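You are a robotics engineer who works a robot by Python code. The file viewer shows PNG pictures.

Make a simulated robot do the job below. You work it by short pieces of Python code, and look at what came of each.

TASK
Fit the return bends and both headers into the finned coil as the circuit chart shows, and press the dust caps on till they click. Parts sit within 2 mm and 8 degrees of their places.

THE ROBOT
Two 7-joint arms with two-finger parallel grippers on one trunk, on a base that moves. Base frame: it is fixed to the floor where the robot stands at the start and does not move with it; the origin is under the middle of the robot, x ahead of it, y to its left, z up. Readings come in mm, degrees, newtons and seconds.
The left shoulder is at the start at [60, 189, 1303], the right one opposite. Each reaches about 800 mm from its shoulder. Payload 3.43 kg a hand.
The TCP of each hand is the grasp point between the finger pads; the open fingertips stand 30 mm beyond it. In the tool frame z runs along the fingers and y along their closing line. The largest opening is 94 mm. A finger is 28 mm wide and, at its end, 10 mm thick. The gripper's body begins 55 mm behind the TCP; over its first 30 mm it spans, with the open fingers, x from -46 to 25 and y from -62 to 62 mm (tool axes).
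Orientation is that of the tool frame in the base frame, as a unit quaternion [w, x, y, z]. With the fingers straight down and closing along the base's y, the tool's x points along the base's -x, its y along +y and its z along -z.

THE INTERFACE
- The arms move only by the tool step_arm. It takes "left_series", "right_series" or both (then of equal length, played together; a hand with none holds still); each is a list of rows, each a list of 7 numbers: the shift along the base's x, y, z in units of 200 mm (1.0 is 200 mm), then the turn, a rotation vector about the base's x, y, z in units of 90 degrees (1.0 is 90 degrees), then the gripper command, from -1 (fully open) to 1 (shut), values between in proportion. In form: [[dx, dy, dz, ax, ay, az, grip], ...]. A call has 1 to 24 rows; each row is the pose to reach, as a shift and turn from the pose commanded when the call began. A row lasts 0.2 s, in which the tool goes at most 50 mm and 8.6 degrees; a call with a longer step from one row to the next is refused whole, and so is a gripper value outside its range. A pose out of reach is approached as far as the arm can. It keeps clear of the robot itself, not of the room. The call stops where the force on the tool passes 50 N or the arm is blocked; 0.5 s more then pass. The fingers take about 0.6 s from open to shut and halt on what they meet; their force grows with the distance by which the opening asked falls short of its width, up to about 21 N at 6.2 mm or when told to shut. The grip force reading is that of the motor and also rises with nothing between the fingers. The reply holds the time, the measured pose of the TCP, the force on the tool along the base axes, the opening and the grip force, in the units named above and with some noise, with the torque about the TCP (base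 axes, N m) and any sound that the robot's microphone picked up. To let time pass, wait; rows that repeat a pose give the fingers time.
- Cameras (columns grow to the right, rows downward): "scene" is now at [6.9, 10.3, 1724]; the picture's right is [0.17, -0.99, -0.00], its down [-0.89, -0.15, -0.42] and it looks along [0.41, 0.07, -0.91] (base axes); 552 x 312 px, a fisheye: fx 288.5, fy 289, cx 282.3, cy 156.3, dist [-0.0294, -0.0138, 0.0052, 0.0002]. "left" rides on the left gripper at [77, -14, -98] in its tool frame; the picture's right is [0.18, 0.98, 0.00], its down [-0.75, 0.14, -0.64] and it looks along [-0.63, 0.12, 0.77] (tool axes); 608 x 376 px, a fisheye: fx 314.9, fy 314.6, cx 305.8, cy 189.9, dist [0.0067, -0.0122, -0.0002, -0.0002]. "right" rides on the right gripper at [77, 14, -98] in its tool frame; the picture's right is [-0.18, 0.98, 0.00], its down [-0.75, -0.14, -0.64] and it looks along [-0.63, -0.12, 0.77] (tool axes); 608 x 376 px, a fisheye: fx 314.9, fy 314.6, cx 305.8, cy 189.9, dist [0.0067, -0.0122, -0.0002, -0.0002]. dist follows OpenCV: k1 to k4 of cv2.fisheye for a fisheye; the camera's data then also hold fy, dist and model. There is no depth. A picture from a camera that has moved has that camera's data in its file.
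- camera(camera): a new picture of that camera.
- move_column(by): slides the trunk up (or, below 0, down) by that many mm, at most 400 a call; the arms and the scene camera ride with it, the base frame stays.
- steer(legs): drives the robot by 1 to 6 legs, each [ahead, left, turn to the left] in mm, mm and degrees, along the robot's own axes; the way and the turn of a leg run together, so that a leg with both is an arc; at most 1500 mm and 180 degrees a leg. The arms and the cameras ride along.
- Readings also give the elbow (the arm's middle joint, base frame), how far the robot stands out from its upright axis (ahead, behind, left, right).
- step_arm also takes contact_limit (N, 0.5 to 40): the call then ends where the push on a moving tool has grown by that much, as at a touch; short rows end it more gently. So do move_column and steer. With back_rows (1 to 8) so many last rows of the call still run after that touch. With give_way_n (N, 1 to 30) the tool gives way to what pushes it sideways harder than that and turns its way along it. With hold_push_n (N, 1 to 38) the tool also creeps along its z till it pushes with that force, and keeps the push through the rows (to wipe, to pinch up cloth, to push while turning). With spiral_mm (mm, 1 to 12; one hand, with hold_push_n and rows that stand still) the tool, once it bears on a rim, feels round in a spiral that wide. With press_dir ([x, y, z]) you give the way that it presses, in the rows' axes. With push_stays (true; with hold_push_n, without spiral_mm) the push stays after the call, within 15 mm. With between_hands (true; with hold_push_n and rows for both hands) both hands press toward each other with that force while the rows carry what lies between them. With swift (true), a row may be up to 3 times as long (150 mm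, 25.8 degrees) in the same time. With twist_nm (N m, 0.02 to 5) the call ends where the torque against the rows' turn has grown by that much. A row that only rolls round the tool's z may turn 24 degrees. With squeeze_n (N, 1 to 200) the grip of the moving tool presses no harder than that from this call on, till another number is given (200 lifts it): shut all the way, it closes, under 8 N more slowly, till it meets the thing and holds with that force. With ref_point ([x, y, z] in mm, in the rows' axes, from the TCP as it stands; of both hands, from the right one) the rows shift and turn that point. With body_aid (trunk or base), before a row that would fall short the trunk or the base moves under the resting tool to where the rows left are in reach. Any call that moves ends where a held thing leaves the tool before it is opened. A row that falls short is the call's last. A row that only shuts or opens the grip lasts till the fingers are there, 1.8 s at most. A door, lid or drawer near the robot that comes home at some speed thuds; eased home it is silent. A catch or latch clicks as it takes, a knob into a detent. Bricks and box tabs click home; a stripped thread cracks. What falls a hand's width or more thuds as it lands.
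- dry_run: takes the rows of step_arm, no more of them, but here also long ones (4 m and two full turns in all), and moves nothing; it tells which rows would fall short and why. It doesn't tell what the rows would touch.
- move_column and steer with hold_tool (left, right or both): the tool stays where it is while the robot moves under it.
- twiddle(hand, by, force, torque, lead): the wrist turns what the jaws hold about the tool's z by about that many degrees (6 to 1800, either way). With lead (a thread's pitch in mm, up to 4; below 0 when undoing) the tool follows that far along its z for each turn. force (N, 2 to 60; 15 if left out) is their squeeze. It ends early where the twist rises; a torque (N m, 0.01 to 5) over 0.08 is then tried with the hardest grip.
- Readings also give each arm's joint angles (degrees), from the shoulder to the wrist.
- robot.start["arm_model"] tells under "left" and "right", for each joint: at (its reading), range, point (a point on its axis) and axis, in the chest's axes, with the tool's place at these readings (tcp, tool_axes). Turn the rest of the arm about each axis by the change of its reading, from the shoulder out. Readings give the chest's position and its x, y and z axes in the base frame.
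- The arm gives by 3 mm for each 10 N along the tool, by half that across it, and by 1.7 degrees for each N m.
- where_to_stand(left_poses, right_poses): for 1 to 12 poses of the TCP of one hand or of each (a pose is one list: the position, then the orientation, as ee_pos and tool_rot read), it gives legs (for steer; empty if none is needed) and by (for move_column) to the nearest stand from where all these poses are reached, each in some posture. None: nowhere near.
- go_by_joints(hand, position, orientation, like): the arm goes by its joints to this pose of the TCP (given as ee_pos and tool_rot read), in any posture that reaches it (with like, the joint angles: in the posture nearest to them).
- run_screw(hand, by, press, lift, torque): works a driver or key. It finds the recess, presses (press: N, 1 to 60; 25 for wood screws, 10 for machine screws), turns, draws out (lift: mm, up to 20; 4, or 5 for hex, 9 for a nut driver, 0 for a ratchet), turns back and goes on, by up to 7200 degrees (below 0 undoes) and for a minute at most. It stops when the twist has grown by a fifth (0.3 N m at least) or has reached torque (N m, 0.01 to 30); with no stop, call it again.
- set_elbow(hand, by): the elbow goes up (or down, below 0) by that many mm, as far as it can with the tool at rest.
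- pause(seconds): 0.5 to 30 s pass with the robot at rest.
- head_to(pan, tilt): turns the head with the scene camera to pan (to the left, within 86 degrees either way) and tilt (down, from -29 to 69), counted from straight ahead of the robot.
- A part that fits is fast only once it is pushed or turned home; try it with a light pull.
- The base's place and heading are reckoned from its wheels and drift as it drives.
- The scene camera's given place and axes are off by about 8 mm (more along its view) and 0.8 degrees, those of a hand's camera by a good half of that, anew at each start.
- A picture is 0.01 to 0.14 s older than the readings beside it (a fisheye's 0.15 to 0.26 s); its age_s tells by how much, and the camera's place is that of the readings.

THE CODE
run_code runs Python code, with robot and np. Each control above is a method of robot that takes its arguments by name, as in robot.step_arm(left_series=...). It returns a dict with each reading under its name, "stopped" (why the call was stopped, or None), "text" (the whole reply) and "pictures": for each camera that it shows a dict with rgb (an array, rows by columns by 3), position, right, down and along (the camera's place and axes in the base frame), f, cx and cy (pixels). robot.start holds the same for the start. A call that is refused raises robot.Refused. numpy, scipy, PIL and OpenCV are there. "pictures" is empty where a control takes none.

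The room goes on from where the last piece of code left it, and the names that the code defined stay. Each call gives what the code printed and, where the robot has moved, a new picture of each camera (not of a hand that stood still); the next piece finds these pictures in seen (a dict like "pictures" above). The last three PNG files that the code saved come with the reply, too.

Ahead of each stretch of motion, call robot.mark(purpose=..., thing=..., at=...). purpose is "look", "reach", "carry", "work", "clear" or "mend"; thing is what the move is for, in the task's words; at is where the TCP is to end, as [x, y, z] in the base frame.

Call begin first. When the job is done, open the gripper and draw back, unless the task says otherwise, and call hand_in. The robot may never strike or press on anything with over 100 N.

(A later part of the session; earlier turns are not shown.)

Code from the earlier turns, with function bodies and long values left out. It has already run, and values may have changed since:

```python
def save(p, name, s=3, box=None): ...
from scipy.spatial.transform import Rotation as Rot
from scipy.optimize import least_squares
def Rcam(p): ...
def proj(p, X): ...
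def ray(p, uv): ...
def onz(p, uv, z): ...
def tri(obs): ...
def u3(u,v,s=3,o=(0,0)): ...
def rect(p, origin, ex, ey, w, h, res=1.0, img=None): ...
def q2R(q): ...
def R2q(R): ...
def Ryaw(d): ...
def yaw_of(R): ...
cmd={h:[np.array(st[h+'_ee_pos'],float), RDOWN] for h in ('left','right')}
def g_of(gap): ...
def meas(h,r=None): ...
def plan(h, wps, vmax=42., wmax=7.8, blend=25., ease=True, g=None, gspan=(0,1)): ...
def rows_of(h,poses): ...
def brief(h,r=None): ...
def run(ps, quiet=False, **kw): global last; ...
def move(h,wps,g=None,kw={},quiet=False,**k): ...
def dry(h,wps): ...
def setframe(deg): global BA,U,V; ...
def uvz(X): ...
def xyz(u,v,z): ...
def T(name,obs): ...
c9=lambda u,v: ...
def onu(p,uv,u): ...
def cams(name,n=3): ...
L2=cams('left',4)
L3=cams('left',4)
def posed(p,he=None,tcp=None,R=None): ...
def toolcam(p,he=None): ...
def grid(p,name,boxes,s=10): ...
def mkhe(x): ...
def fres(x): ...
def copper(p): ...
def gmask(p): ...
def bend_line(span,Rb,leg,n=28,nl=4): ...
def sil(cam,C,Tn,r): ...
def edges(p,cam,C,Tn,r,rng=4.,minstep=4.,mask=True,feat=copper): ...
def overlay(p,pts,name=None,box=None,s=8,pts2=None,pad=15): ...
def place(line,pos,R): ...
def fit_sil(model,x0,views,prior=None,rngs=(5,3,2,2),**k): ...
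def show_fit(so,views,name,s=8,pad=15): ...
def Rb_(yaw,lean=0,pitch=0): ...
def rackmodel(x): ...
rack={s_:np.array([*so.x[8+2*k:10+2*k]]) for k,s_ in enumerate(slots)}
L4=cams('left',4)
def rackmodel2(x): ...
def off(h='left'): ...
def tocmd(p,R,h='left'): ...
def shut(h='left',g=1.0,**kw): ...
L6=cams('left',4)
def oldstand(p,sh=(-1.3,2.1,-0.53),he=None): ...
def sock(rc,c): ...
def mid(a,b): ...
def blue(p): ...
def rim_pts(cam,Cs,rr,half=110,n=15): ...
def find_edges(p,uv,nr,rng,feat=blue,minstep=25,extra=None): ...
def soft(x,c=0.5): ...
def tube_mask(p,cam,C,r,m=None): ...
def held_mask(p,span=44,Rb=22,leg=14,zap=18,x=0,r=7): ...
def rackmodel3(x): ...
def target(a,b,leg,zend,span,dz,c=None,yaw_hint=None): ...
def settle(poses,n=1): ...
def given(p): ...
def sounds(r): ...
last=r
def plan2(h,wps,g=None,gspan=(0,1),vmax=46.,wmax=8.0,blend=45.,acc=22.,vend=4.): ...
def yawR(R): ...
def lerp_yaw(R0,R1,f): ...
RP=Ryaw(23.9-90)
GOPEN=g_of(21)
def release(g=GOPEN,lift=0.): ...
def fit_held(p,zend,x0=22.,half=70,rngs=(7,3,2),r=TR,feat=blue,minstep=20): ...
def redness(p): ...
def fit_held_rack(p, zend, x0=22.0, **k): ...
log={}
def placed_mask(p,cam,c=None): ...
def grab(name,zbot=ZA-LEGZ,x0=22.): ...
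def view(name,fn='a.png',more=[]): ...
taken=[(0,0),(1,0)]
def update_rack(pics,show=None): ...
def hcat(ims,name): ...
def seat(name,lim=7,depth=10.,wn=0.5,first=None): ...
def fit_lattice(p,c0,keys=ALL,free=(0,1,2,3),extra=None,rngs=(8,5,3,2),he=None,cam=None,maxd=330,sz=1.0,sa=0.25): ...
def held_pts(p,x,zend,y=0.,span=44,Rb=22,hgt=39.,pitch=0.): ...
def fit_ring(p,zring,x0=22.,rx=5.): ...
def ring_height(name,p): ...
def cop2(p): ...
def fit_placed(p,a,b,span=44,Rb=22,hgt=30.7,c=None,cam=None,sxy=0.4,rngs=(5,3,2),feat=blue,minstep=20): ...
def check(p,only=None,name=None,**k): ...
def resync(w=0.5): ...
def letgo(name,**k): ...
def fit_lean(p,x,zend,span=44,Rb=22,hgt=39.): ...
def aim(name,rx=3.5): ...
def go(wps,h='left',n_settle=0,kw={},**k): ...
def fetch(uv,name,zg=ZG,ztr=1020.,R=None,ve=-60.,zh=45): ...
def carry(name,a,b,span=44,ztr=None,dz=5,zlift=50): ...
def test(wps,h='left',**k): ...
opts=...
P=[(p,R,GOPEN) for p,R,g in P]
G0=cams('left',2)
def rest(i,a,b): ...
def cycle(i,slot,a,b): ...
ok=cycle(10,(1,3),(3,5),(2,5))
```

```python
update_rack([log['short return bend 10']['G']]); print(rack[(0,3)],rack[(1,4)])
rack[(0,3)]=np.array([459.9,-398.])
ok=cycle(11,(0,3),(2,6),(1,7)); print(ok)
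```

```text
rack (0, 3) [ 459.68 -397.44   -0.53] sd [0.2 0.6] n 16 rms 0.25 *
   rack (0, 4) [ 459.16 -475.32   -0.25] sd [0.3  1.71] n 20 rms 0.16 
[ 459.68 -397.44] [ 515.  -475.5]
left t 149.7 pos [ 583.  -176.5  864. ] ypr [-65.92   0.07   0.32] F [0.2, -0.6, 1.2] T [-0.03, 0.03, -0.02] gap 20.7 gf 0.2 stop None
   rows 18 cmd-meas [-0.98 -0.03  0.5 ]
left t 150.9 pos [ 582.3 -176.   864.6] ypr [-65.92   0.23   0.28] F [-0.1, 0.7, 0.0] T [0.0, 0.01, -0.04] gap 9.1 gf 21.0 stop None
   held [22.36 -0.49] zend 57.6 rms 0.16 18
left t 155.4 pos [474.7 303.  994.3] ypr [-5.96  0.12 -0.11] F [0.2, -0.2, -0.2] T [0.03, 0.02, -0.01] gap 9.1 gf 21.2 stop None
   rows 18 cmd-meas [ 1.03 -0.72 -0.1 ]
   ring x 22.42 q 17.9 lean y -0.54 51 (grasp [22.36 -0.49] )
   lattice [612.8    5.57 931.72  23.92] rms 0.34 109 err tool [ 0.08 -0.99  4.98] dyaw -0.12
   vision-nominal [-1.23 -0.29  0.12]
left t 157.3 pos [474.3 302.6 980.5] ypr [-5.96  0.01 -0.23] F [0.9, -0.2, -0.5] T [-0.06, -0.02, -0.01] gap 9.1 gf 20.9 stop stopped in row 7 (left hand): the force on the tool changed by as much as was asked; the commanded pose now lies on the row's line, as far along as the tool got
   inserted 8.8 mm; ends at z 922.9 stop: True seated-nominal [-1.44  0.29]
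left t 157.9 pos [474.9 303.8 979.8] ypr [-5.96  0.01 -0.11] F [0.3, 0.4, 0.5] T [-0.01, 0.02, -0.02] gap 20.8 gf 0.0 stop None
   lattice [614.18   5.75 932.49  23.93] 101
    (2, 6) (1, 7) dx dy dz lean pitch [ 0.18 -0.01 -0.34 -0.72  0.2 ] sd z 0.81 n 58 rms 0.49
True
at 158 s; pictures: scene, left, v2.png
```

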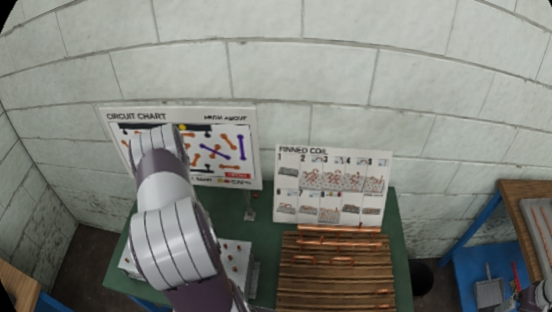

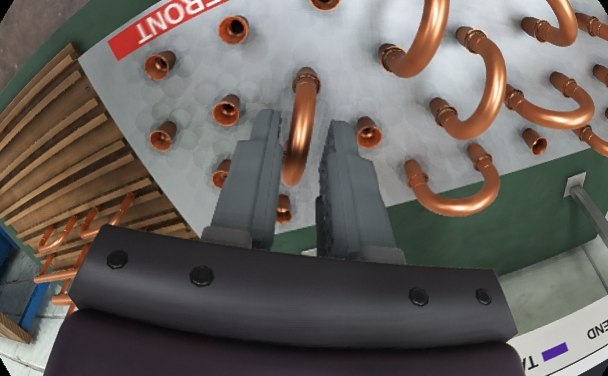

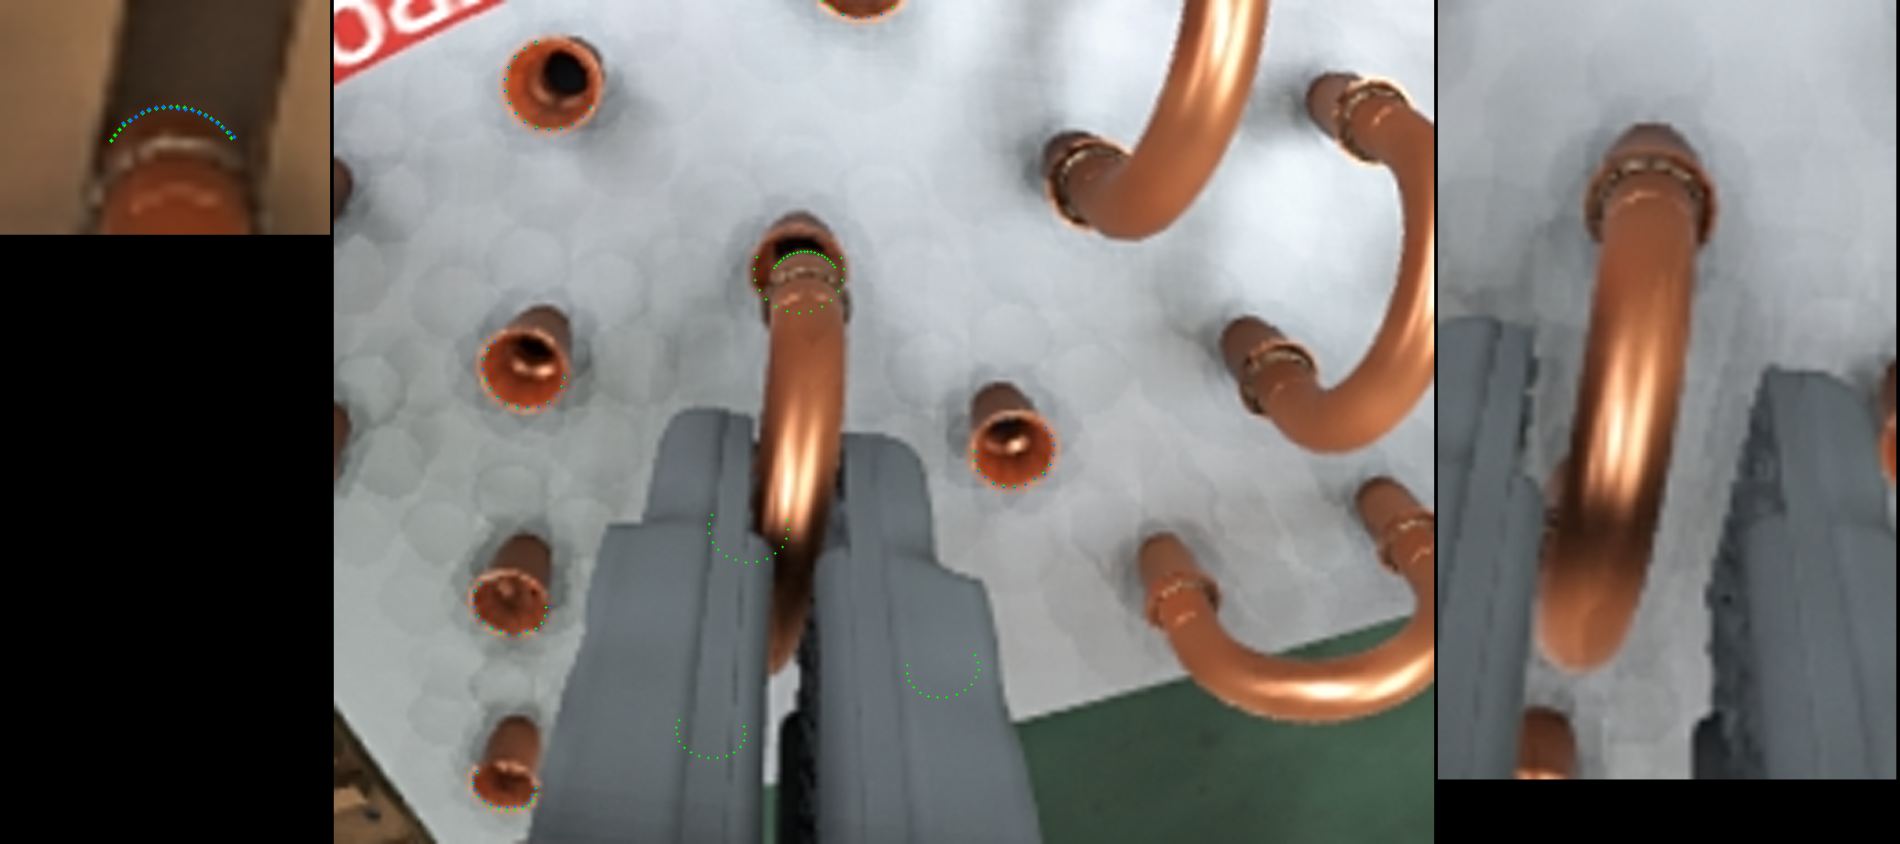

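```python
update_rack([log['short return bend 10']['G'],log['short return bend 11']['G']]); print(rack[(0,4)],rack[(1,4)])
tp,tR=target((0,7),(1,8),[22,0],57.5,44,-10)
t=dry('left',[(tp+[0,0,50],Ryaw(-66)),(tp+[0,0,40],Ryaw(-129)),(tp,Ryaw(-129))]); print(t)
ab=((0,7),(1,8)) if 'every row' in t else ((1,8),(0,7))
ok=cycle(12,(1,4),*ab); print(ok,last['left_joint angles'])
```

```text
rack (0, 4) [ 459.16 -475.32   -0.25] sd [0.3  1.71] n 20 rms 0.16 
   rack (1, 4) [ 515.19 -474.64   -0.23] sd [0.58 1.72] n 8 rms 0.04 
[ 459.7 -475. ] [ 515.  -475.5]
every row is in reach
left t 162.8 pos [ 663.2 -225.8  863. ] ypr [-66.17   0.1    0.06] F [-0.2, -0.2, 0.3] T [0.01, 0.01, 0.01] gap 20.8 gf 0.0 stop None
   rows 18 cmd-meas [0.68 0.88 1.5 ]
left t 163.4 pos [ 663.2 -225.5  864. ] ypr [-66.17   0.1    0.06] F [-0.4, -0.2, 0.0] T [0.0, -0.01, 0.01] gap 8.9 gf 20.6 stop None
   held [23.29 -0.94] zend 57.0 rms 0.2 19
left t 165.9 pos [ 585.6   60.5 1001.3] ypr [-93.65   0.17  -0.32] F [-0.3, 0.5, -0.9] T [0.02, 0.0, -0.02] gap 0.0 gf 16.2 stop stopped in row 11 (left hand): the held thing left the tool; the commanded pose is now the measured one
   rows 19 cmd-meas [0. 0. 0.]
   ring x 20.52 q 0.6 lean y 0.0 0 (grasp [23.29 -0.94] )
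numpy/_core/fromnumeric.py:3860: RuntimeWarning: Mean of empty slice.
  return _methods._mean(a, axis=axis, dtype=dtype,
numpy/_core/_methods.py:144: RuntimeWarning: invalid value encountered in scalar divide
  ret = ret.dtype.type(ret / rcount)
   lattice [614.     5.3  931.6   23.89] rms nan 0 err tool [211.   -71.31  11.68] dyaw -32.46
Traceback (most recent call last):
  File "code60", line 6, in <module>
    ok=cycle(12,(1,4),*ab); print(ok,last['left_joint angles'])
  File "code57", line 13, in cycle
    return rest(i,a,b)
  File "code57", line 5, in rest
    carry(n,a,b); assert d['s'].rms<0.5 and d['s'].ok.sum()>25 and not last['stopped']
                         ^^^^^^^^^^^^^^^^^^^^^^^^^^^^^^^^^^^^^^^^^^^^^^^^^^^^^^^^^^^^^
AssertionError
at 166 s; pictures: scene, left
```

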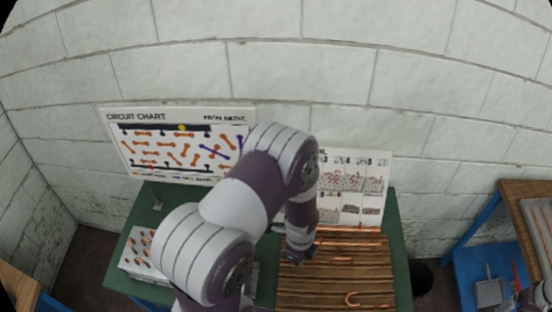

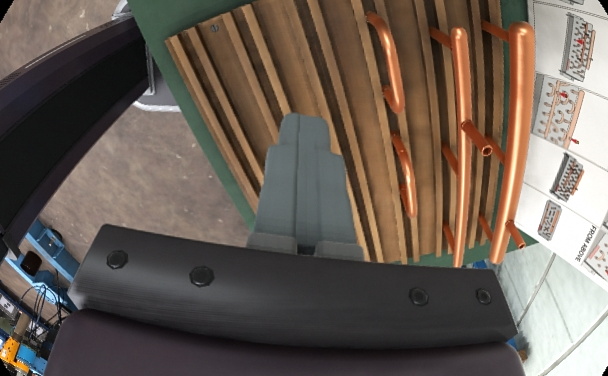

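```python
print(last['text'])
S3=cams('scene',8); R3=cams('right',4); L13=cams('left',3)
d=log['short return bend 12']
a=overlay(S3,np.array([[0,0]]),box=(300,250,410,312),s=9); b=overlay(d['G'],d['h'].uv,box=(260,40,360,210),s=5)
hcat([a,b],'a.png'); save(R3,'b.png',6,(420,0,608,200))
print(uvz(onz(S3,[(352,298)],825)))
```

```text
t: 165.9
left_ee_pos: [585.6, 60.5, 1001.3]
left_tool_rot: [0.001, 0.729, 0.684, -0.003]
left_ft_force: [-0.3, 0.5, -0.9]
left_ft_torque: [0.02, 0.0, -0.02]
left_finger_gap: 0.0
left_grasp_force: 16.2
left_joint angles: [-3.0, 13.3, 60.7, 94.2, 2.1, 11.8, -92.9]
left_elbow: [496.1, 69.3, 1464.3]
right_ee_pos: [562.8, -546.8, 1166.3]
right_tool_rot: [-0.001, -0.002, 1.0, 0.0]
right_ft_force: [-0.5, -0.7, 0.1]
right_ft_torque: [0.02, 0.01, 0.02]
right_finger_gap: 93.9
right_grasp_force: 0.0
right_joint angles: [43.3, 22.0, 7.4, 113.9, 0.0, 36.6, -43.3]
right_elbow: [421.3, -414.6, 1571.0]
left joints allow a turn about the tool's z of: [80.0, -360.0]
trunk travel left (down, up): [-873.0, 117.0]
robot x, y, heading: [239.1, -110.6, 0.3]
stands out: [399.0, 256.0, 276.0, 498.0]
chest position: [240.2, -113.7, 1300.0]
chest axes: [[1.0, 0.0035, -0.0021], [-0.0035, 1.0, 0.0021], [0.0021, -0.0021, 1.0]]
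head pan, tilt: [28.1, 43.9]
heard: thud
stopped in row 11 (left hand): the held thing left the tool; the commanded pose is now the measured one
[[ 508.82 -377.23  825.  ]]
at 166 s; pictures: a.png, b.png
```

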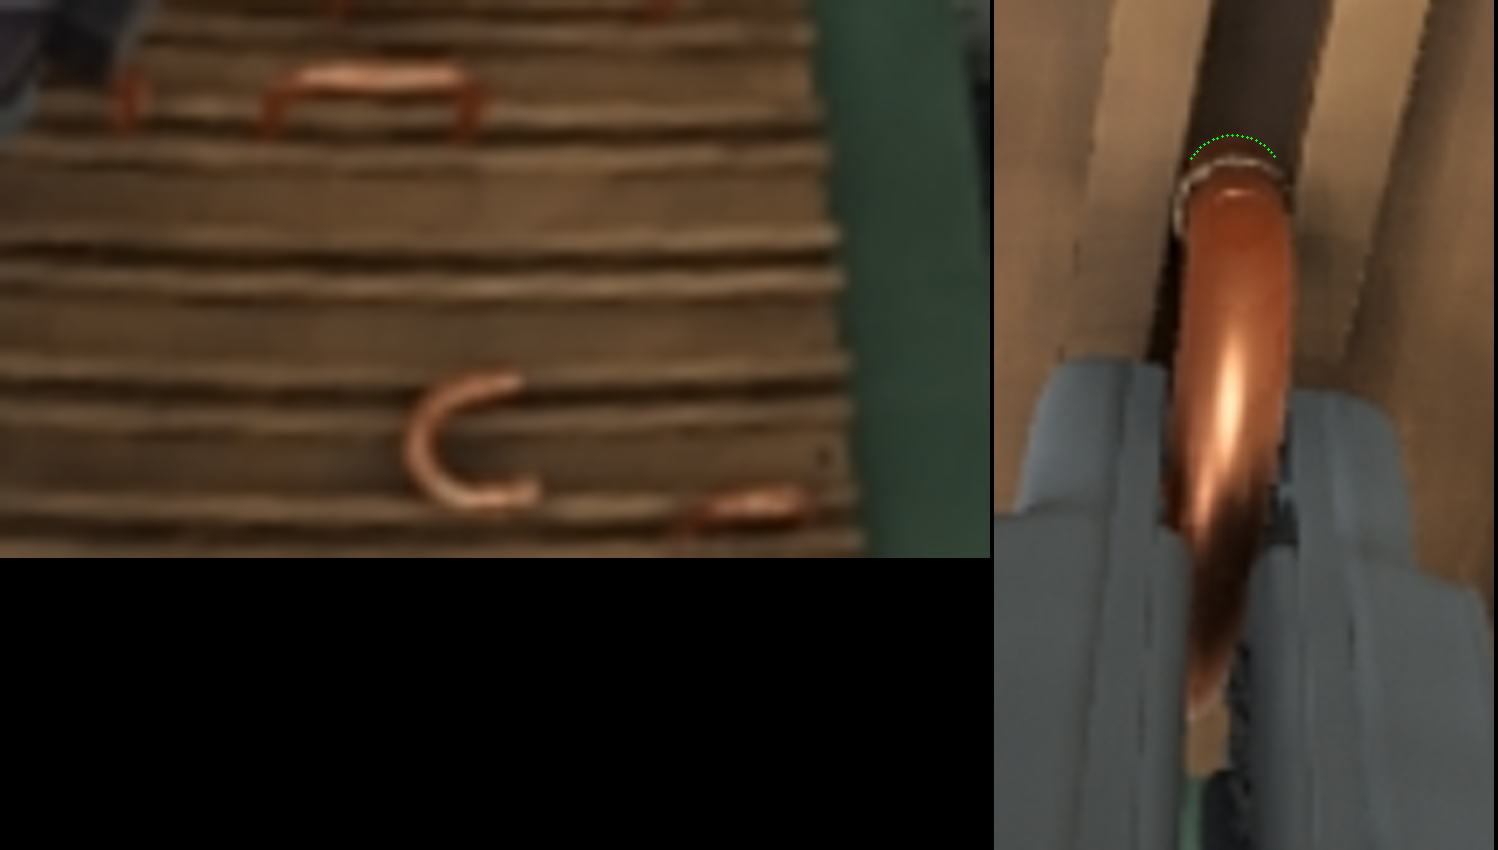

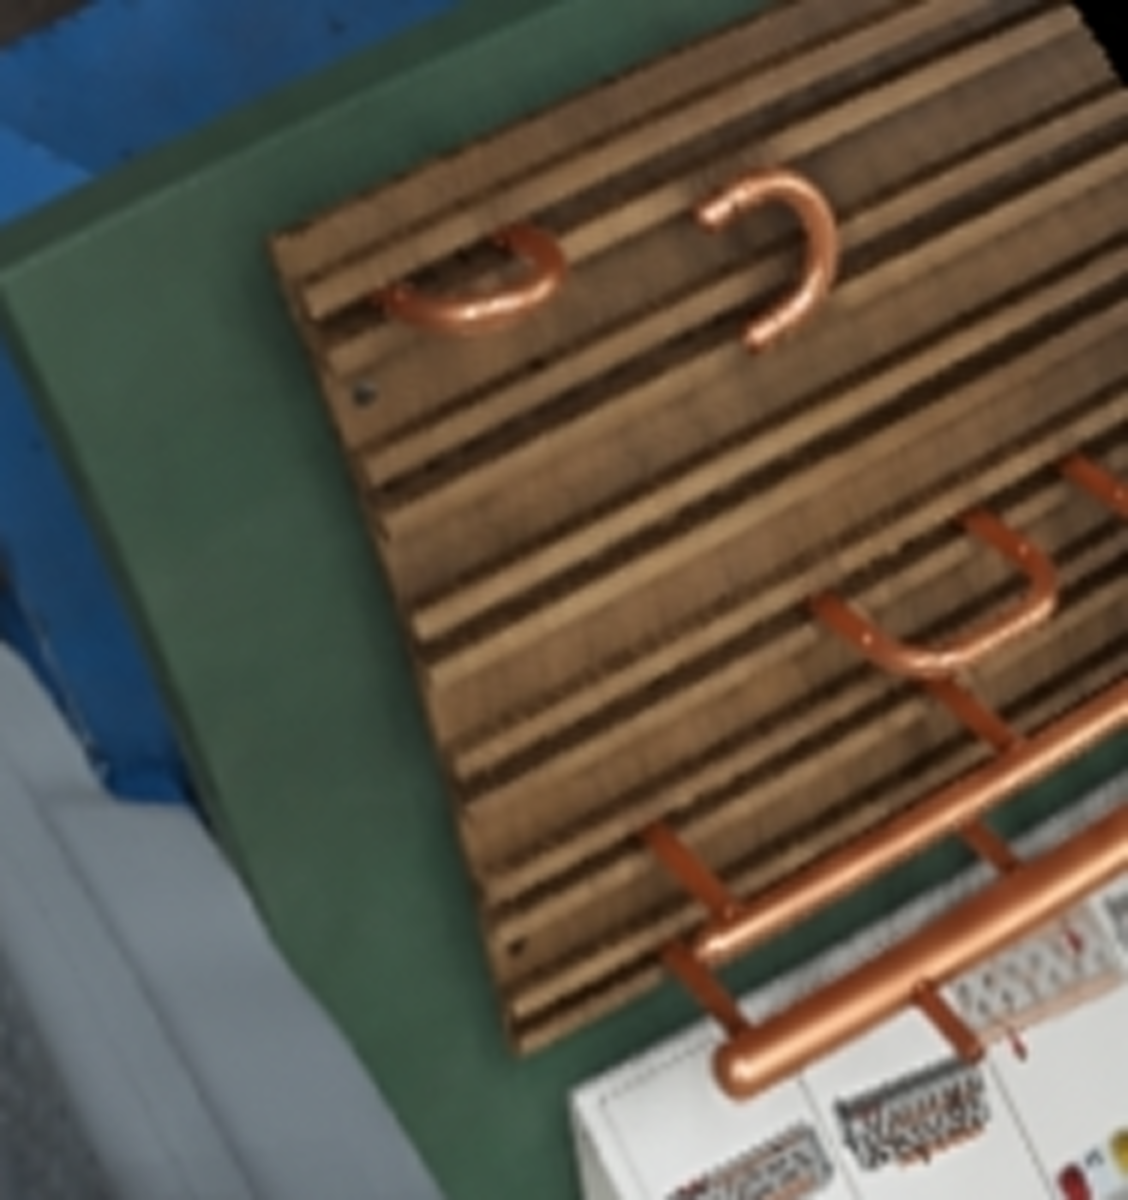

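```python
cmd['left']=[meas('left')[0],Ryaw(-93.7)]
log['dropped']=log.pop('short return bend 12')
ZG=862.5
def carry(name,a,b,span=44,ztr=None,dz=5,zlift=60):
    d=log[name]; tp,tR=target(a,b,d['h'].x,d['zend'],span,dz); d.update(a=a,b=b,span=span)
    ztr=ztr or (990+d['zend']); p=uvz(cmd['left'][0]); R0=cmd['left'][1]; t=uvz(tp); pm=uvz(meas('left')[0])
    robot.mark(purpose='carry',thing=name,at=(tp-[0,0,dz+10]).tolist())
    ve=-75; f=(ve-p[1])/(t[1]-p[1]); um=p[0]+(t[0]-p[0])*f; um=max(um,500 if yawR(tR)-yawR(R0)<20 else 540)
    go([(xyz(p[0],p[1],p[2]+16),None,5.5),(xyz(p[0],p[1],p[2]+zlift),None,30),(xyz(um,ve,ztr-12),lerp_yaw(R0,tR,f*0.8)),(xyz(t[0],t[1],ztr),tR),(tp,None,20)],blend=40,n_settle=1,vend=2.5)
    assert not last['stopped'], last['stopped']
    return aim(name)
n='short return bend 12'; uv=np.array([459.4,-475.]); tg=xyz(*uv,ZG)
robot.mark(purpose='reach',thing=n,at=tg.tolist())
wp=[(xyz(uv[0],uv[1],ZG+55),RP),(tg,None,14)]; print(test(wp))
P=plan2('left',wp); P=[(p,R,GOPEN) for p,R,g in P]; P=P+[P[-1]]
r=run({'left':P}); print(cmd['left'][0]-meas('left')[0]); taken.append((0,4))
G0=cams('left',2); overlay(G0,np.array([[0,0]]),'a.png',box=(230,30,400,220),s=4)
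print(fit_held_rack(G0,G0['tcp'][2]-807).x)
```

```text
(13, 'every row is in reach')
left t 169.5 pos [ 613.4 -245.6  863.4] ypr [-66.01  -0.16  -0.38] F [0.2, 0.2, -0.3] T [0.02, 0.0, 0.01] gap 21.1 gf 0.0 stop None
[-0.52 -1.48 -0.9 ]
[22.27 -0.95]
at 170 s; pictures: scene, left, a.png
```

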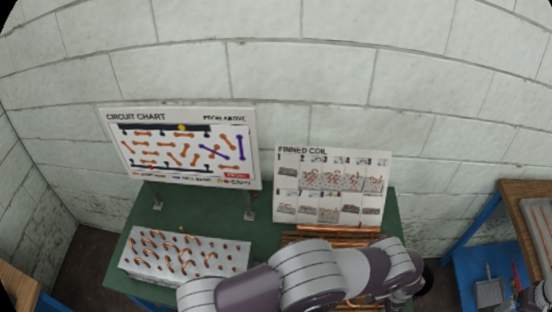

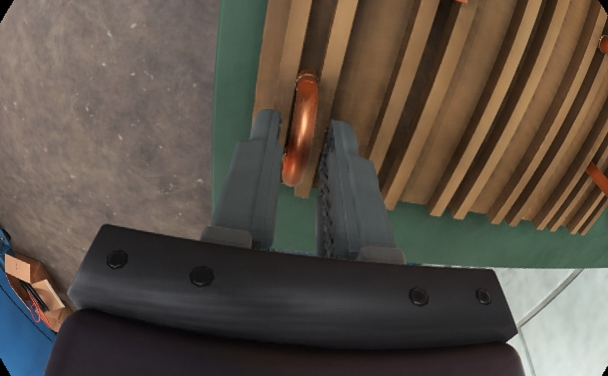

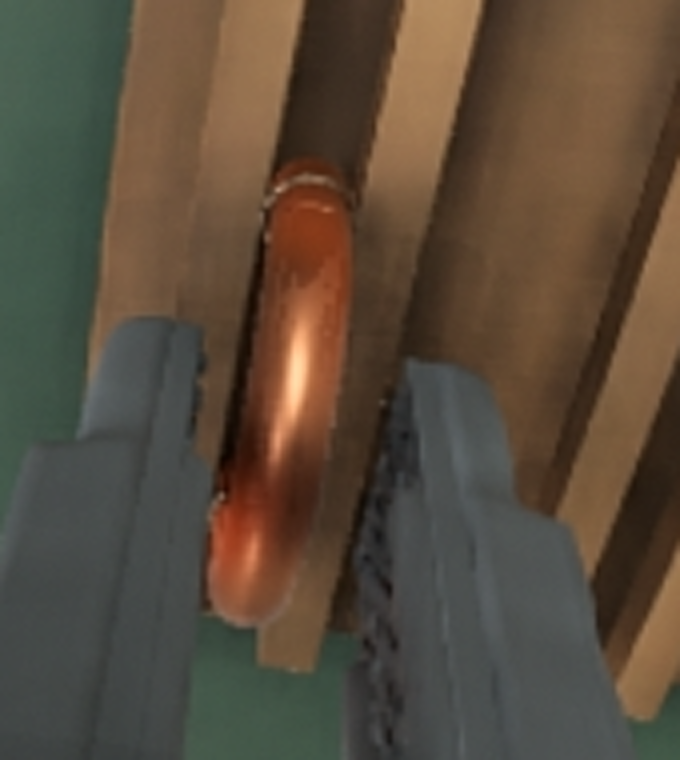

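```python
ok=rest(12,(0,7),(1,8)); print(ok,last['left_joint angles'])
```

```text
left t 170.1 pos [ 612.7 -247.3  863.3] ypr [-65.92  -0.13  -0.22] F [-0.1, 0.3, 0.6] T [-0.01, 0.01, 0.0] gap 9.1 gf 20.8 stop None
   held [22.53 -0.61] zend 56.3 rms 0.32 20
left t 174.9 pos [529.5 278.5 992.8] ypr [-125.64    0.51   -0.52] F [0.5, 0.0, -0.8] T [-0.01, -0.02, 0.02] gap 9.2 gf 21.2 stop None
   rows 21 cmd-meas [-1.34 -2.25  0.1 ]
   ring x 22.37 q 11.8 lean y -0.02 45 (grasp [22.53 -0.61] )
   lattice [614.89   5.8  931.76  23.99] rms 0.37 72 err tool [-1.38 -0.05  4.75] dyaw -0.38
   vision-nominal [0.57 0.77 0.16]
left t 176.8 pos [527.3 276.2 979.4] ypr [-126.25    0.66   -0.72] F [-0.4, -1.2, -0.5] T [-0.08, 0.01, 0.0] gap 9.2 gf 21.5 stop stopped in row 7 (left hand): the force on the tool changed by as much as was asked; the commanded pose now lies on the row's line, as far along as the tool got
   inserted 8.7 mm; ends at z 923.1 stop: True seated-nominal [-0.74 -0.39]
left t 177.4 pos [528.6 277.8 979.2] ypr [-126.25    0.31   -0.41] F [-1.0, -0.5, -0.3] T [-0.02, 0.0, -0.01] gap 20.5 gf 0.1 stop None
   lattice [613.85   5.5  932.43  23.87] 63
    (0, 7) (1, 8) dx dy dz lean pitch [ 0.14  0.03 -1.04  0.28  0.52] sd z 0.7 n 56 rms 0.46
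True [40.9, 19.6, 60.6, 87.8, 1.0, 12.5, -168.2]
at 177 s; pictures: scene, left, v0.png
```

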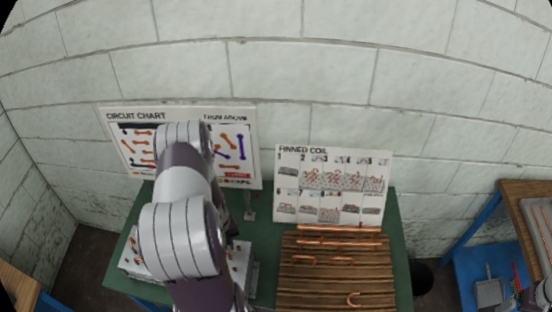

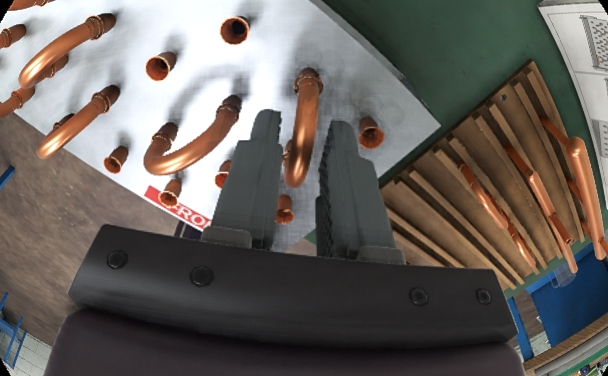

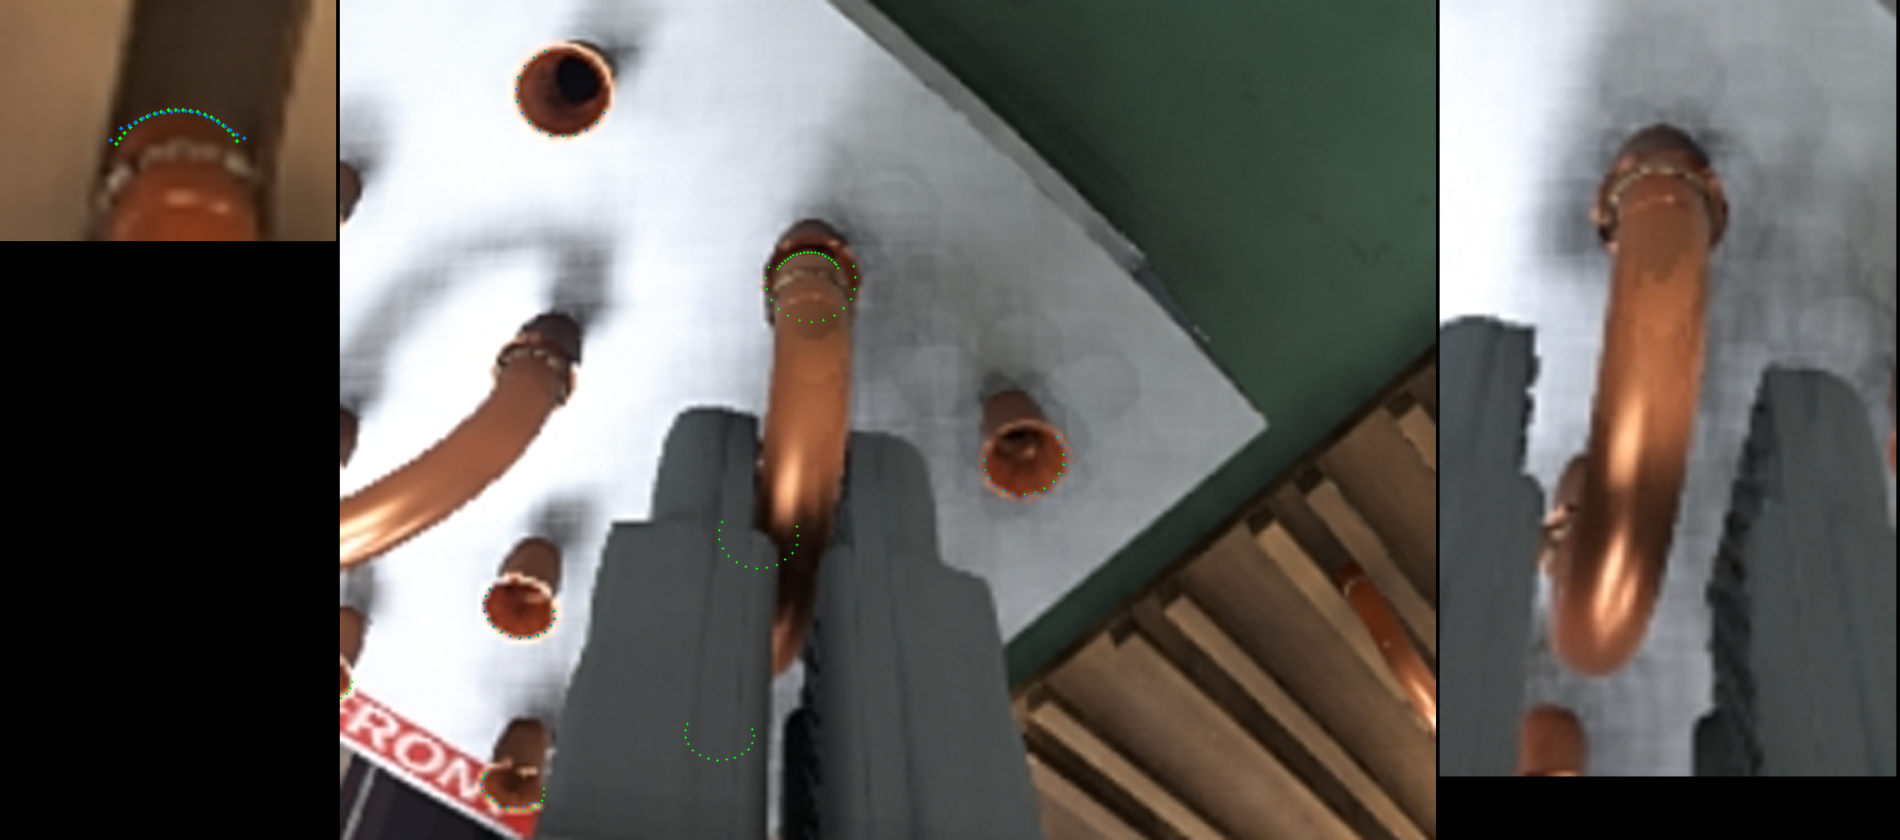

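```python
Mr=np.array([[-0.1845,0.9828,0.0],[-0.7546,-0.1417,-0.6407],[-0.6297,-0.1182,0.7678]]).T
uu,_,vv=np.linalg.svd(Mr); HR0={'t':np.array([77,14,-98.]),'R':Rot.from_matrix(uu@vv)}
R4=cams('right',5)
print(R4['R'].inv().apply(R4['position']-R4['tcp']), (R4['R'].as_matrix().T@Rcam(R4)).T.round(4).tolist())
grid(None,'a.png',[(R4,(135,120,235,200)),(R4,(380,90,460,170))],s=10)
b6=lambda u,v:u3(u,v,6,(420,0))
c=posed(R3,HR0)
print('screws',uvz(onz(c,[b6(363,395),b6(517,945)],807)))
print('standing bend apex',uvz(onz(c,[b6(500,305)],846)))
print('flat: ends, apex',uvz(onz(c,[b6(702,217),b6(750,343),b6(824,255)],822)))
# rail height from the left camera: rail end corners in two views
for nm,o in (('rail top corner',[(posed(L4),u3(1175,112)),(posed(L6),u3(1357-854,42,5,(230,30)))]),): pass
grid(None,'b.png',[(L6,(255,15,355,75)),(log['short return bend 2']['G'],(150,0,230,60))],s=10)
```

```text
[ 77.04  14.21 -98.63] [[-0.1834, 0.9831, -0.0008], [-0.7538, -0.1411, -0.6417], [-0.631, -0.1172, 0.7669]]
screws [[ 483.82 -519.75  807.  ]
 [ 695.87 -521.86  807.  ]]
standing bend apex [[ 456.88 -487.58  846.  ]]
flat: ends, apex [[ 473.56 -401.76  822.  ]
 [ 516.73 -395.62  822.  ]
 [ 501.89 -359.49  822.  ]]
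at 177 s; pictures: a.png, b.png
```

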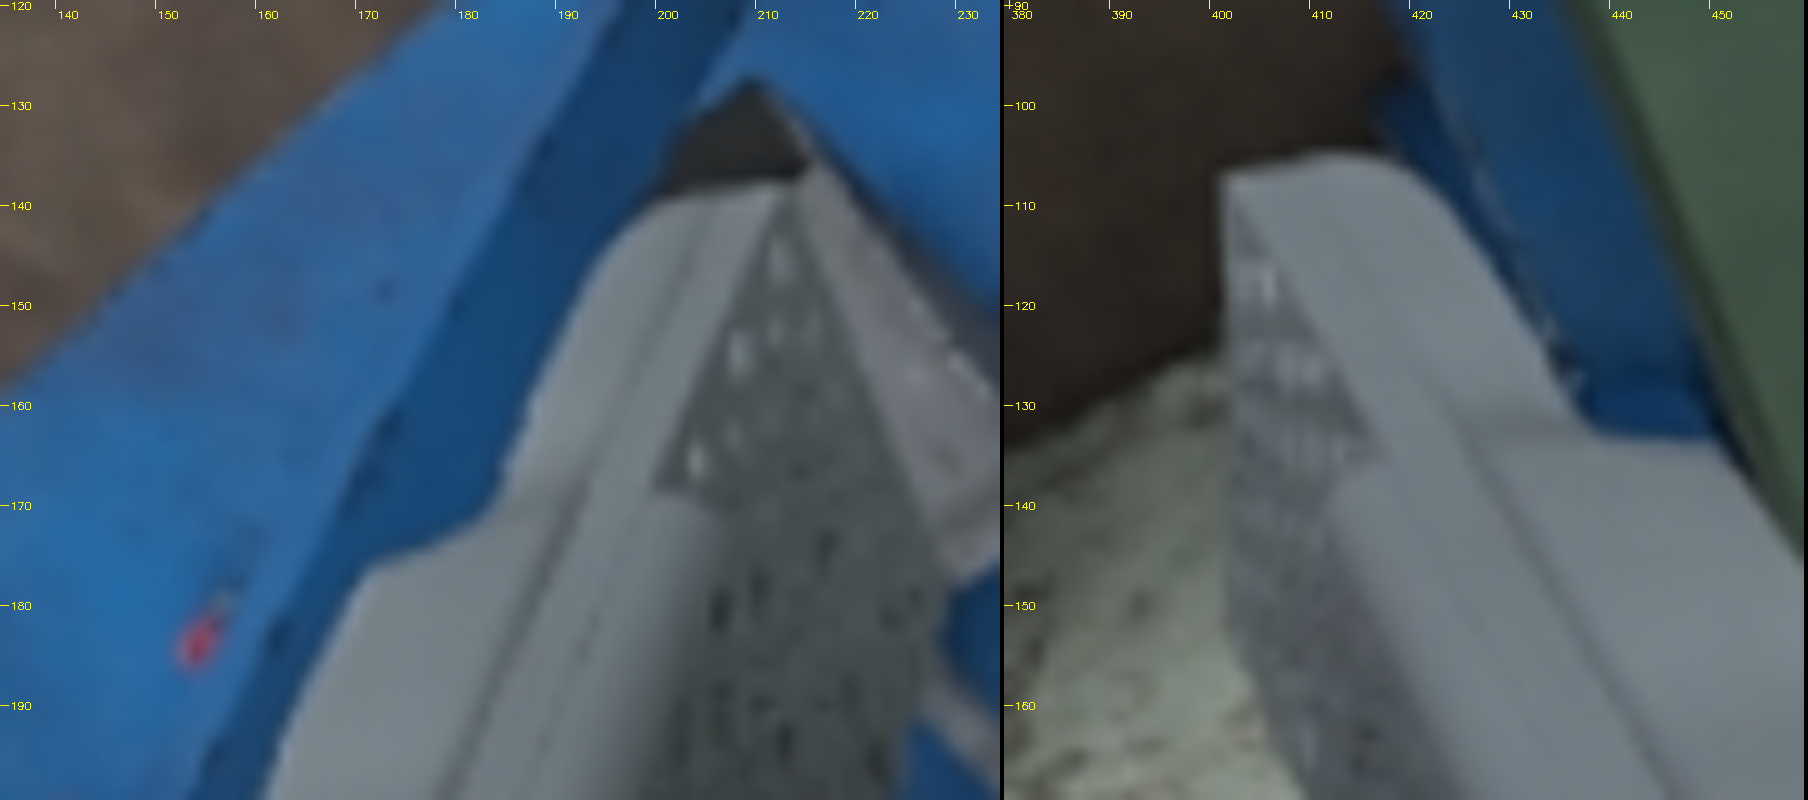

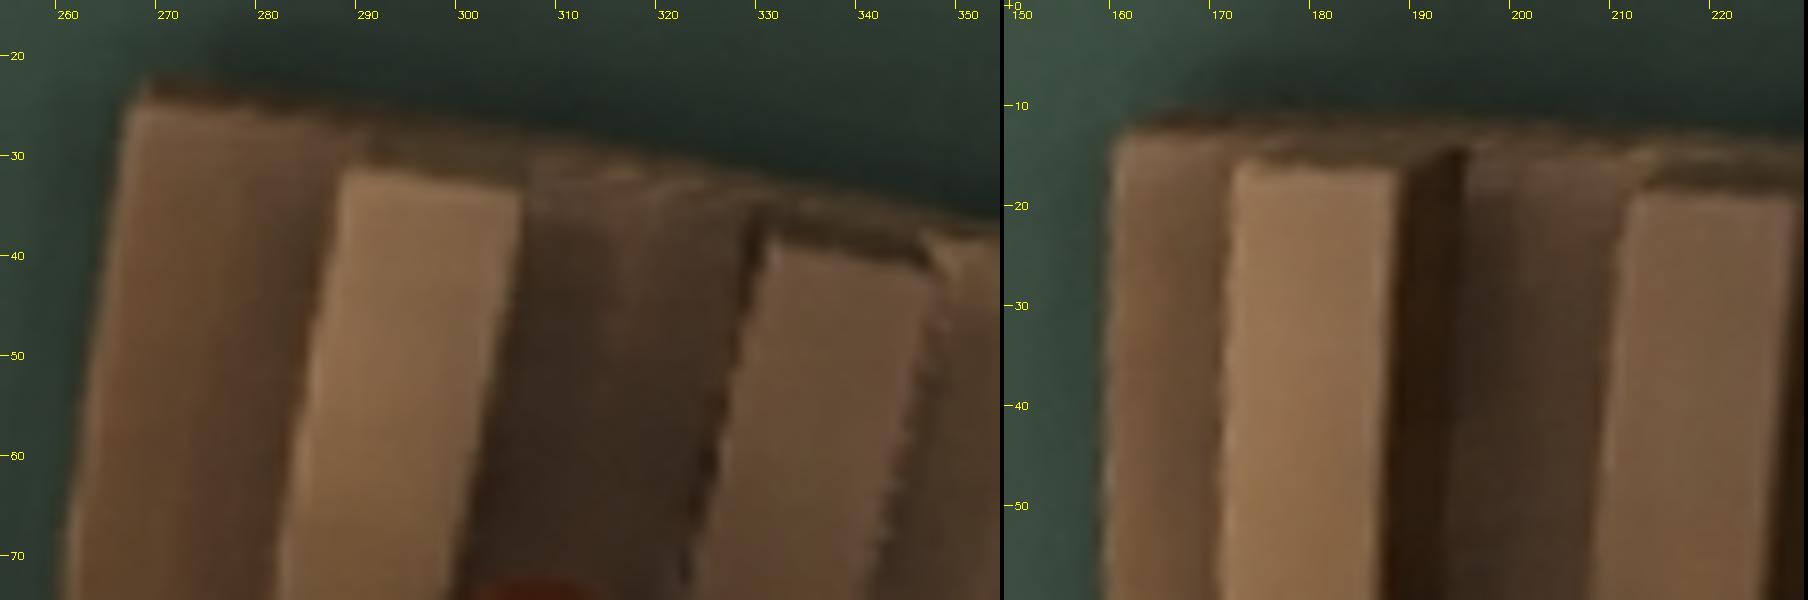

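```python
c2=posed(log['short return bend 2']['G']); B=onz(c2,[(195.7,14.5)],806.5)[0]
f=least_squares(lambda h:proj(c2,B+[0,0,h[0]])[0]-np.array([188.7,16.7]),[10.]); print('rail height',f.x,f.fun)
# screws in the left camera's frame
for nm,o in dict(fr=[(posed(L2),u3(1002,437))],br=[(posed(L2),u3(1418,371))],bl=[(posed(L3),u3(1583,248))],fl=[(posed(L3),u3(1016,52))]).items(): print(nm,uvz(onz(*o[0],806.5)))
FR=[(1,-1,93.9,(213,137.7),1),(-1,-1,93.9,(229,178),0.6),(1,1,93.9,(401,106.7),1),(-1,1,93.9,(401.7,152),0.3)]
def mkhr(x): return {'t':HR0['t']+x[:3],'R':Rot.from_rotvec(np.radians(x[3:6]))*HR0['R']}
def frr(x):
    c=toolcam(R4,mkhr(x)); out=[]
    for sx,sy,g,uv,w in FR: out+=list(w*(proj(c,[sx*13.6,sy*(g/2+1.1),30])[0]-uv)/0.5)
    return np.array(out+list(x[:3]/6)+list(x[3:6]/0.4))
sr=least_squares(frr,np.zeros(6)); print(sr.x,sr.fun.round(1))
HR=mkhr(sr.x); c=posed(R3,HR)
print('screws',uvz(onz(c,[b6(363,395),b6(517,945)],806.5)))
print('standing bend apex',uvz(onz(c,[b6(500,305)],846)))
print('flat: ends, apex',uvz(onz(c,[b6(702,217),b6(750,343),b6(824,255)],821)))
```

```text
rail height [9.69] [0.37 0.81]
fr [[ 485.78 -510.73  806.5 ]]
br [[ 707.22 -513.29  806.5 ]]
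bl [[ 709.65 -132.26  806.5 ]]
fl [[ 488.27 -132.25  806.5 ]]
[ 6.03 -0.12 -9.54  0.02 -0.02 -0.03] [-0.3 -0.2  0.4  0.3  0.  -0.1  0.1  0.2  1.  -0.  -1.6  0.1 -0.1 -0.1]
screws [[ 483.87 -513.93  806.5 ]
 [ 700.61 -515.95  806.5 ]]
standing bend apex [[ 456.5 -480.9  846. ]]
flat: ends, apex [[ 473.74 -392.87  821.  ]
 [ 517.93 -386.56  821.  ]
 [ 502.7  -349.61  821.  ]]
at 177 s; pictures: none, as the robot has not moved
```

```python
def Rflat(ang,roll=0,pitch=0):
    # bend frame: x span, z towards the apex, y normal; lying flat with the apex towards bench angle ang from +v
    return Rot.from_euler('z',BA+ang,degrees=True)*Rot.from_euler('yx',[roll,pitch],degrees=True)*Rot.from_euler('x',-90,degrees=True)
def fit_flat(views,he,x0,sz=1.,rngs=(6,4,3,2)):
    line=bend_line(44,22,15,n=30,nl=6)
    def mod(x):
        Rr_=Rflat(x[3],x[4],x[5]); return [(i,posed(p,he),*place(line,xyz(*x[:3])+Rr_.apply([0,0,28]),Rr_),4.66) for i,p in enumerate(views)]
    return fit_sil(mod,x0,views,prior=lambda x:np.array([(x[2]-x0[2])/sz,x[4]/5,x[5]/5]),rngs=rngs,mask=False)
sf=fit_flat([R4],HR,np.array([497,-377,821,5,0,0.])); print(sf.x,sf.sd,sf.n,sf.rms); show_fit(sf,[R4],'a.png',s=16,pad=8)
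FL=sf.x.copy(); FL[:2]+=[2.5,4]
def rgrip(Rbend,P28,side=1):
    """right tool pose holding the bend across its legs; side 1: camera at the apex side"""
    Mb=Rbend.as_matrix(); z=Mb[:,1]; x=side*Mb[:,2]; R=Rot.from_matrix(np.array([x,np.cross(z,x),z]).T)
    return P28-z*26,R
pp,pR=rgrip(Rflat(FL[3]),xyz(*FL[:3])); print(uvz(pp),yaw_of(pR))
print(dry('right',[(pp+[0,0,110],pR),(pp,pR)]))
def handover(P28,az,tilt,side=1,flip=1):
    """right tool points to bench azimuth az, 'tilt' degrees below level"""
    Rb=Rot.from_euler('z',BA+az-90,degrees=True)*Rot.from_euler('x',-tilt,degrees=True)
    Mb=Rb.as_matrix(); apex=P28+28*Mb[:,2]; z=-Mb[:,2]; x=flip*Mb[:,0]
    RL=Rot.from_matrix(np.array([x,np.cross(z,x),z]).T)
    return Rb,rgrip(Rb,P28,side),(apex-z*17,RL)
for P28,az,tl,fl in [(xyz(520,-330,930),90,0,1),(xyz(520,-330,930),90,25,1),(xyz(540,-330,930),60,0,1),(xyz(540,-330,930),60,25,1),(xyz(540,-330,930),60,25,-1),(xyz(560,-330,930),40,0,-1),(xyz(560,-330,930),40,25,-1)]:
    Rb,(rp,rR),(lp,lR)=handover(P28,az,tl,1,fl)
    print(az,tl,fl,yaw_of(lR).round(),'\n   R',dry('right',[(pp+[0,0,110],pR),(rp,rR)]),'\n   L',dry('left',[(xyz(580,-60,1040),Ryaw(-100)),(lp+[0,0,60],lR),(lp,lR)]))
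```

```text
[ 490.09 -384.99  821.47    4.73   -0.38    2.96] [0.6  1.06 0.99 3.18 0.7  2.95] 86 0.3469251907553472
[ 492.59 -380.99  847.47] [-61.27   0.    -0.  ]
every row is in reach
90 0 1 [-156.    0.   -0.] 
   R right hand would fall short: row 2 (row 2: joint 6 at its end (1 is at the shoulder); short by 20.0 mm and 41.0 degrees; another posture of the arm reaches the last pose; with body_aid the robot looks for a place from which the rows are in reach) 
   L every row is in reach
90 25 1 [-158.  -10.  -23.] 
   R right hand would fall short: row 2 (row 2: joint 6 at its end (1 is at the shoulder); short by 8.0 mm and 14.0 degrees; another posture of the arm reaches the last pose; with body_aid the robot looks for a place from which the rows are in reach) 
   L left hand would fall short: row 2, 3 (row 2: joint 2, 7 at its end (1 is at the shoulder); short by 85.0 mm and 20.0 degrees; another posture of the arm reaches the last pose; with body_aid the robot looks for a place from which the rows are in reach)
60 0 1 [174.   0.  -0.] 
   R right hand would fall short: row 2 (row 2: joint 6 at its end (1 is at the shoulder); short by 22.0 mm and 40.0 degrees; another posture of the arm reaches the last pose; with body_aid the robot looks for a place from which the rows are in reach) 
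   L every row is in reach
60 25 1 [175.   3. -25.] 
   R right hand would fall short: row 2 (row 2: joint 6 at its end (1 is at the shoulder); short by 8.0 mm and 11.0 degrees; another posture of the arm reaches the last pose; with body_aid the robot looks for a place from which the rows are in reach) 
   L left hand would fall short: row 2, 3 (row 2: joint 2, 3, 7 at its end (1 is at the shoulder); short by 115.0 mm and 40.0 degrees; another posture of the arm reaches the last pose; with body_aid the robot looks for a place from which the rows are in reach)
60 25 -1 [ -5.   3. -25.] 
   R right hand would fall short: row 2 (row 2: joint 6 at its end (1 is at the shoulder); short by 8.0 mm and 11.0 degrees; another posture of the arm reaches the last pose; with body_aid the robot looks for a place from which the rows are in reach) 
   L every row is in reach
40 0 -1 [-26.   0.  -0.] 
   R right hand would fall short: row 2 (row 2: joint 6 at its end (1 is at the shoulder); short by 26.0 mm and 42.0 degrees; another posture of the arm reaches the last pose; with body_aid the robot looks for a place from which the rows are in reach) 
   L every row is in reach
40 25 -1 [-24.  11. -23.] 
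   R right hand would fall short: row 2 (row 2: joint 3, 6 at its end (1 is at the shoulder); short by 5.0 mm and 8.0 degrees; another posture of the arm reaches the last pose; with body_aid the robot looks for a place from which the rows are in reach) 
   L every row is in reach
at 177 s; pictures: scene, a.png
```

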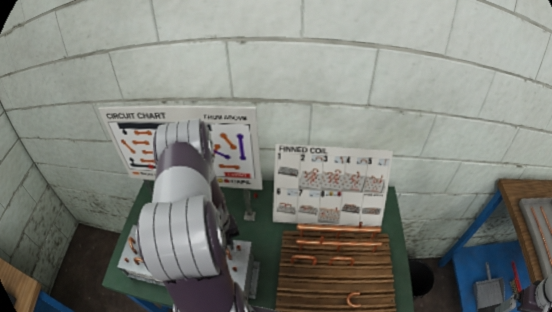

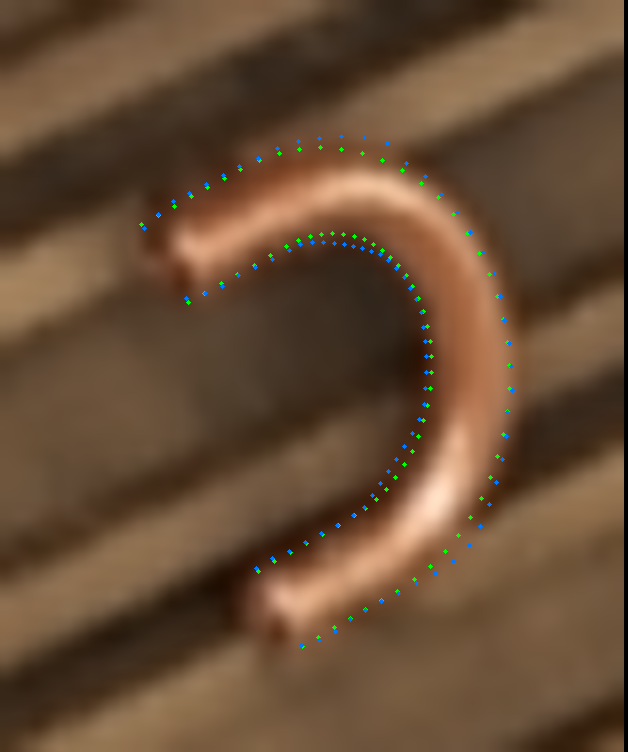

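```python
def tiltR(R0,deg): return R0*Rot.from_euler('y',deg,degrees=True)   # tip the tool's z towards its +x
for P28,az,tl in [(xyz(580,-380,960),0,0),(xyz(580,-380,1000),0,0),(xyz(580,-340,980),15,0),(xyz(580,-340,980),15,15),(xyz(560,-340,960),15,20),(xyz(600,-300,1000),25,0),(xyz(600,-300,1000),25,10)]:
    Rb,(rp,rR),(lp,lR)=handover(P28,az,tl,1,-1)
    Rv=tiltR(rR,-(90-tl))
    print(az,tl,uvz(P28),yaw_of(Rv).round(),yaw_of(lR).round(),'\n   R',dry('right',[(pp+[0,0,60],pR),(xyz(500,-390,960),Rv),(xyz(540,-380,965),tiltR(Rv,40)),(rp,rR)])[:150],'\n   L',dry('left',[(xyz(580,-60,1060),Ryaw(-100)),(lp+[0,0,60],lR),(lp,lR)])[:150])
```

```text
0 0 [ 580. -380.  960.] [-156.    0.   -0.] [-66.   0.  -0.] 
   R right hand would fall short: row 3, 4 (row 3: joint 3, 7 at its end (1 is at the shoulder); short by 5.0 mm and 6.0 degrees; the last pose is in reach 
   L every row is in reach
0 0 [ 580. -380. 1000.] [-156.    0.   -0.] [-66.   0.  -0.] 
   R right hand would fall short: row 3, 4 (row 3: joint 3, 7 at its end (1 is at the shoulder); short by 5.0 mm and 6.0 degrees; the last pose is in reach 
   L every row is in reach
15 0 [ 580. -340.  980.] [-141.   -0.    0.] [-51.   0.  -0.] 
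   R right hand would fall short: row 4 (row 4: joint 3, 6 at its end (1 is at the shoulder); short by 24.0 mm and 40.0 degrees; another posture of the arm 
   L every row is in reach
15 15 [ 580. -340.  980.] [-141.   -0.   -0.] [-50.  12. -10.] 
   R right hand would fall short: row 4 (row 4: joint 3, 6 at its end (1 is at the shoulder); short by 20.0 mm and 20.0 degrees; another posture of the arm 
   L every row is in reach
15 20 [ 560. -340.  960.] [-141.   -0.    0.] [-49.  15. -13.] 
   R right hand would fall short: row 4 (row 4: joint 3, 6 at its end (1 is at the shoulder); short by 14.0 mm and 15.0 degrees; another posture of the arm 
   L every row is in reach
25 0 [ 600. -300. 1000.] [-131.    0.   -0.] [-41.   0.  -0.] 
   R right hand would fall short: row 4 (row 4: joint 3, 6 at its end (1 is at the shoulder); short by 50.0 mm and 37.0 degrees; another posture of the arm 
   L every row is in reach
25 10 [ 600. -300. 1000.] [-131.    0.   -0.] [-41.   7.  -8.] 
   R right hand would fall short: row 4 (row 4: joint 3, 6 at its end (1 is at the shoulder); short by 41.0 mm and 23.0 degrees; another posture of the arm 
   L every row is in reach
at 177 s; pictures: scene
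```

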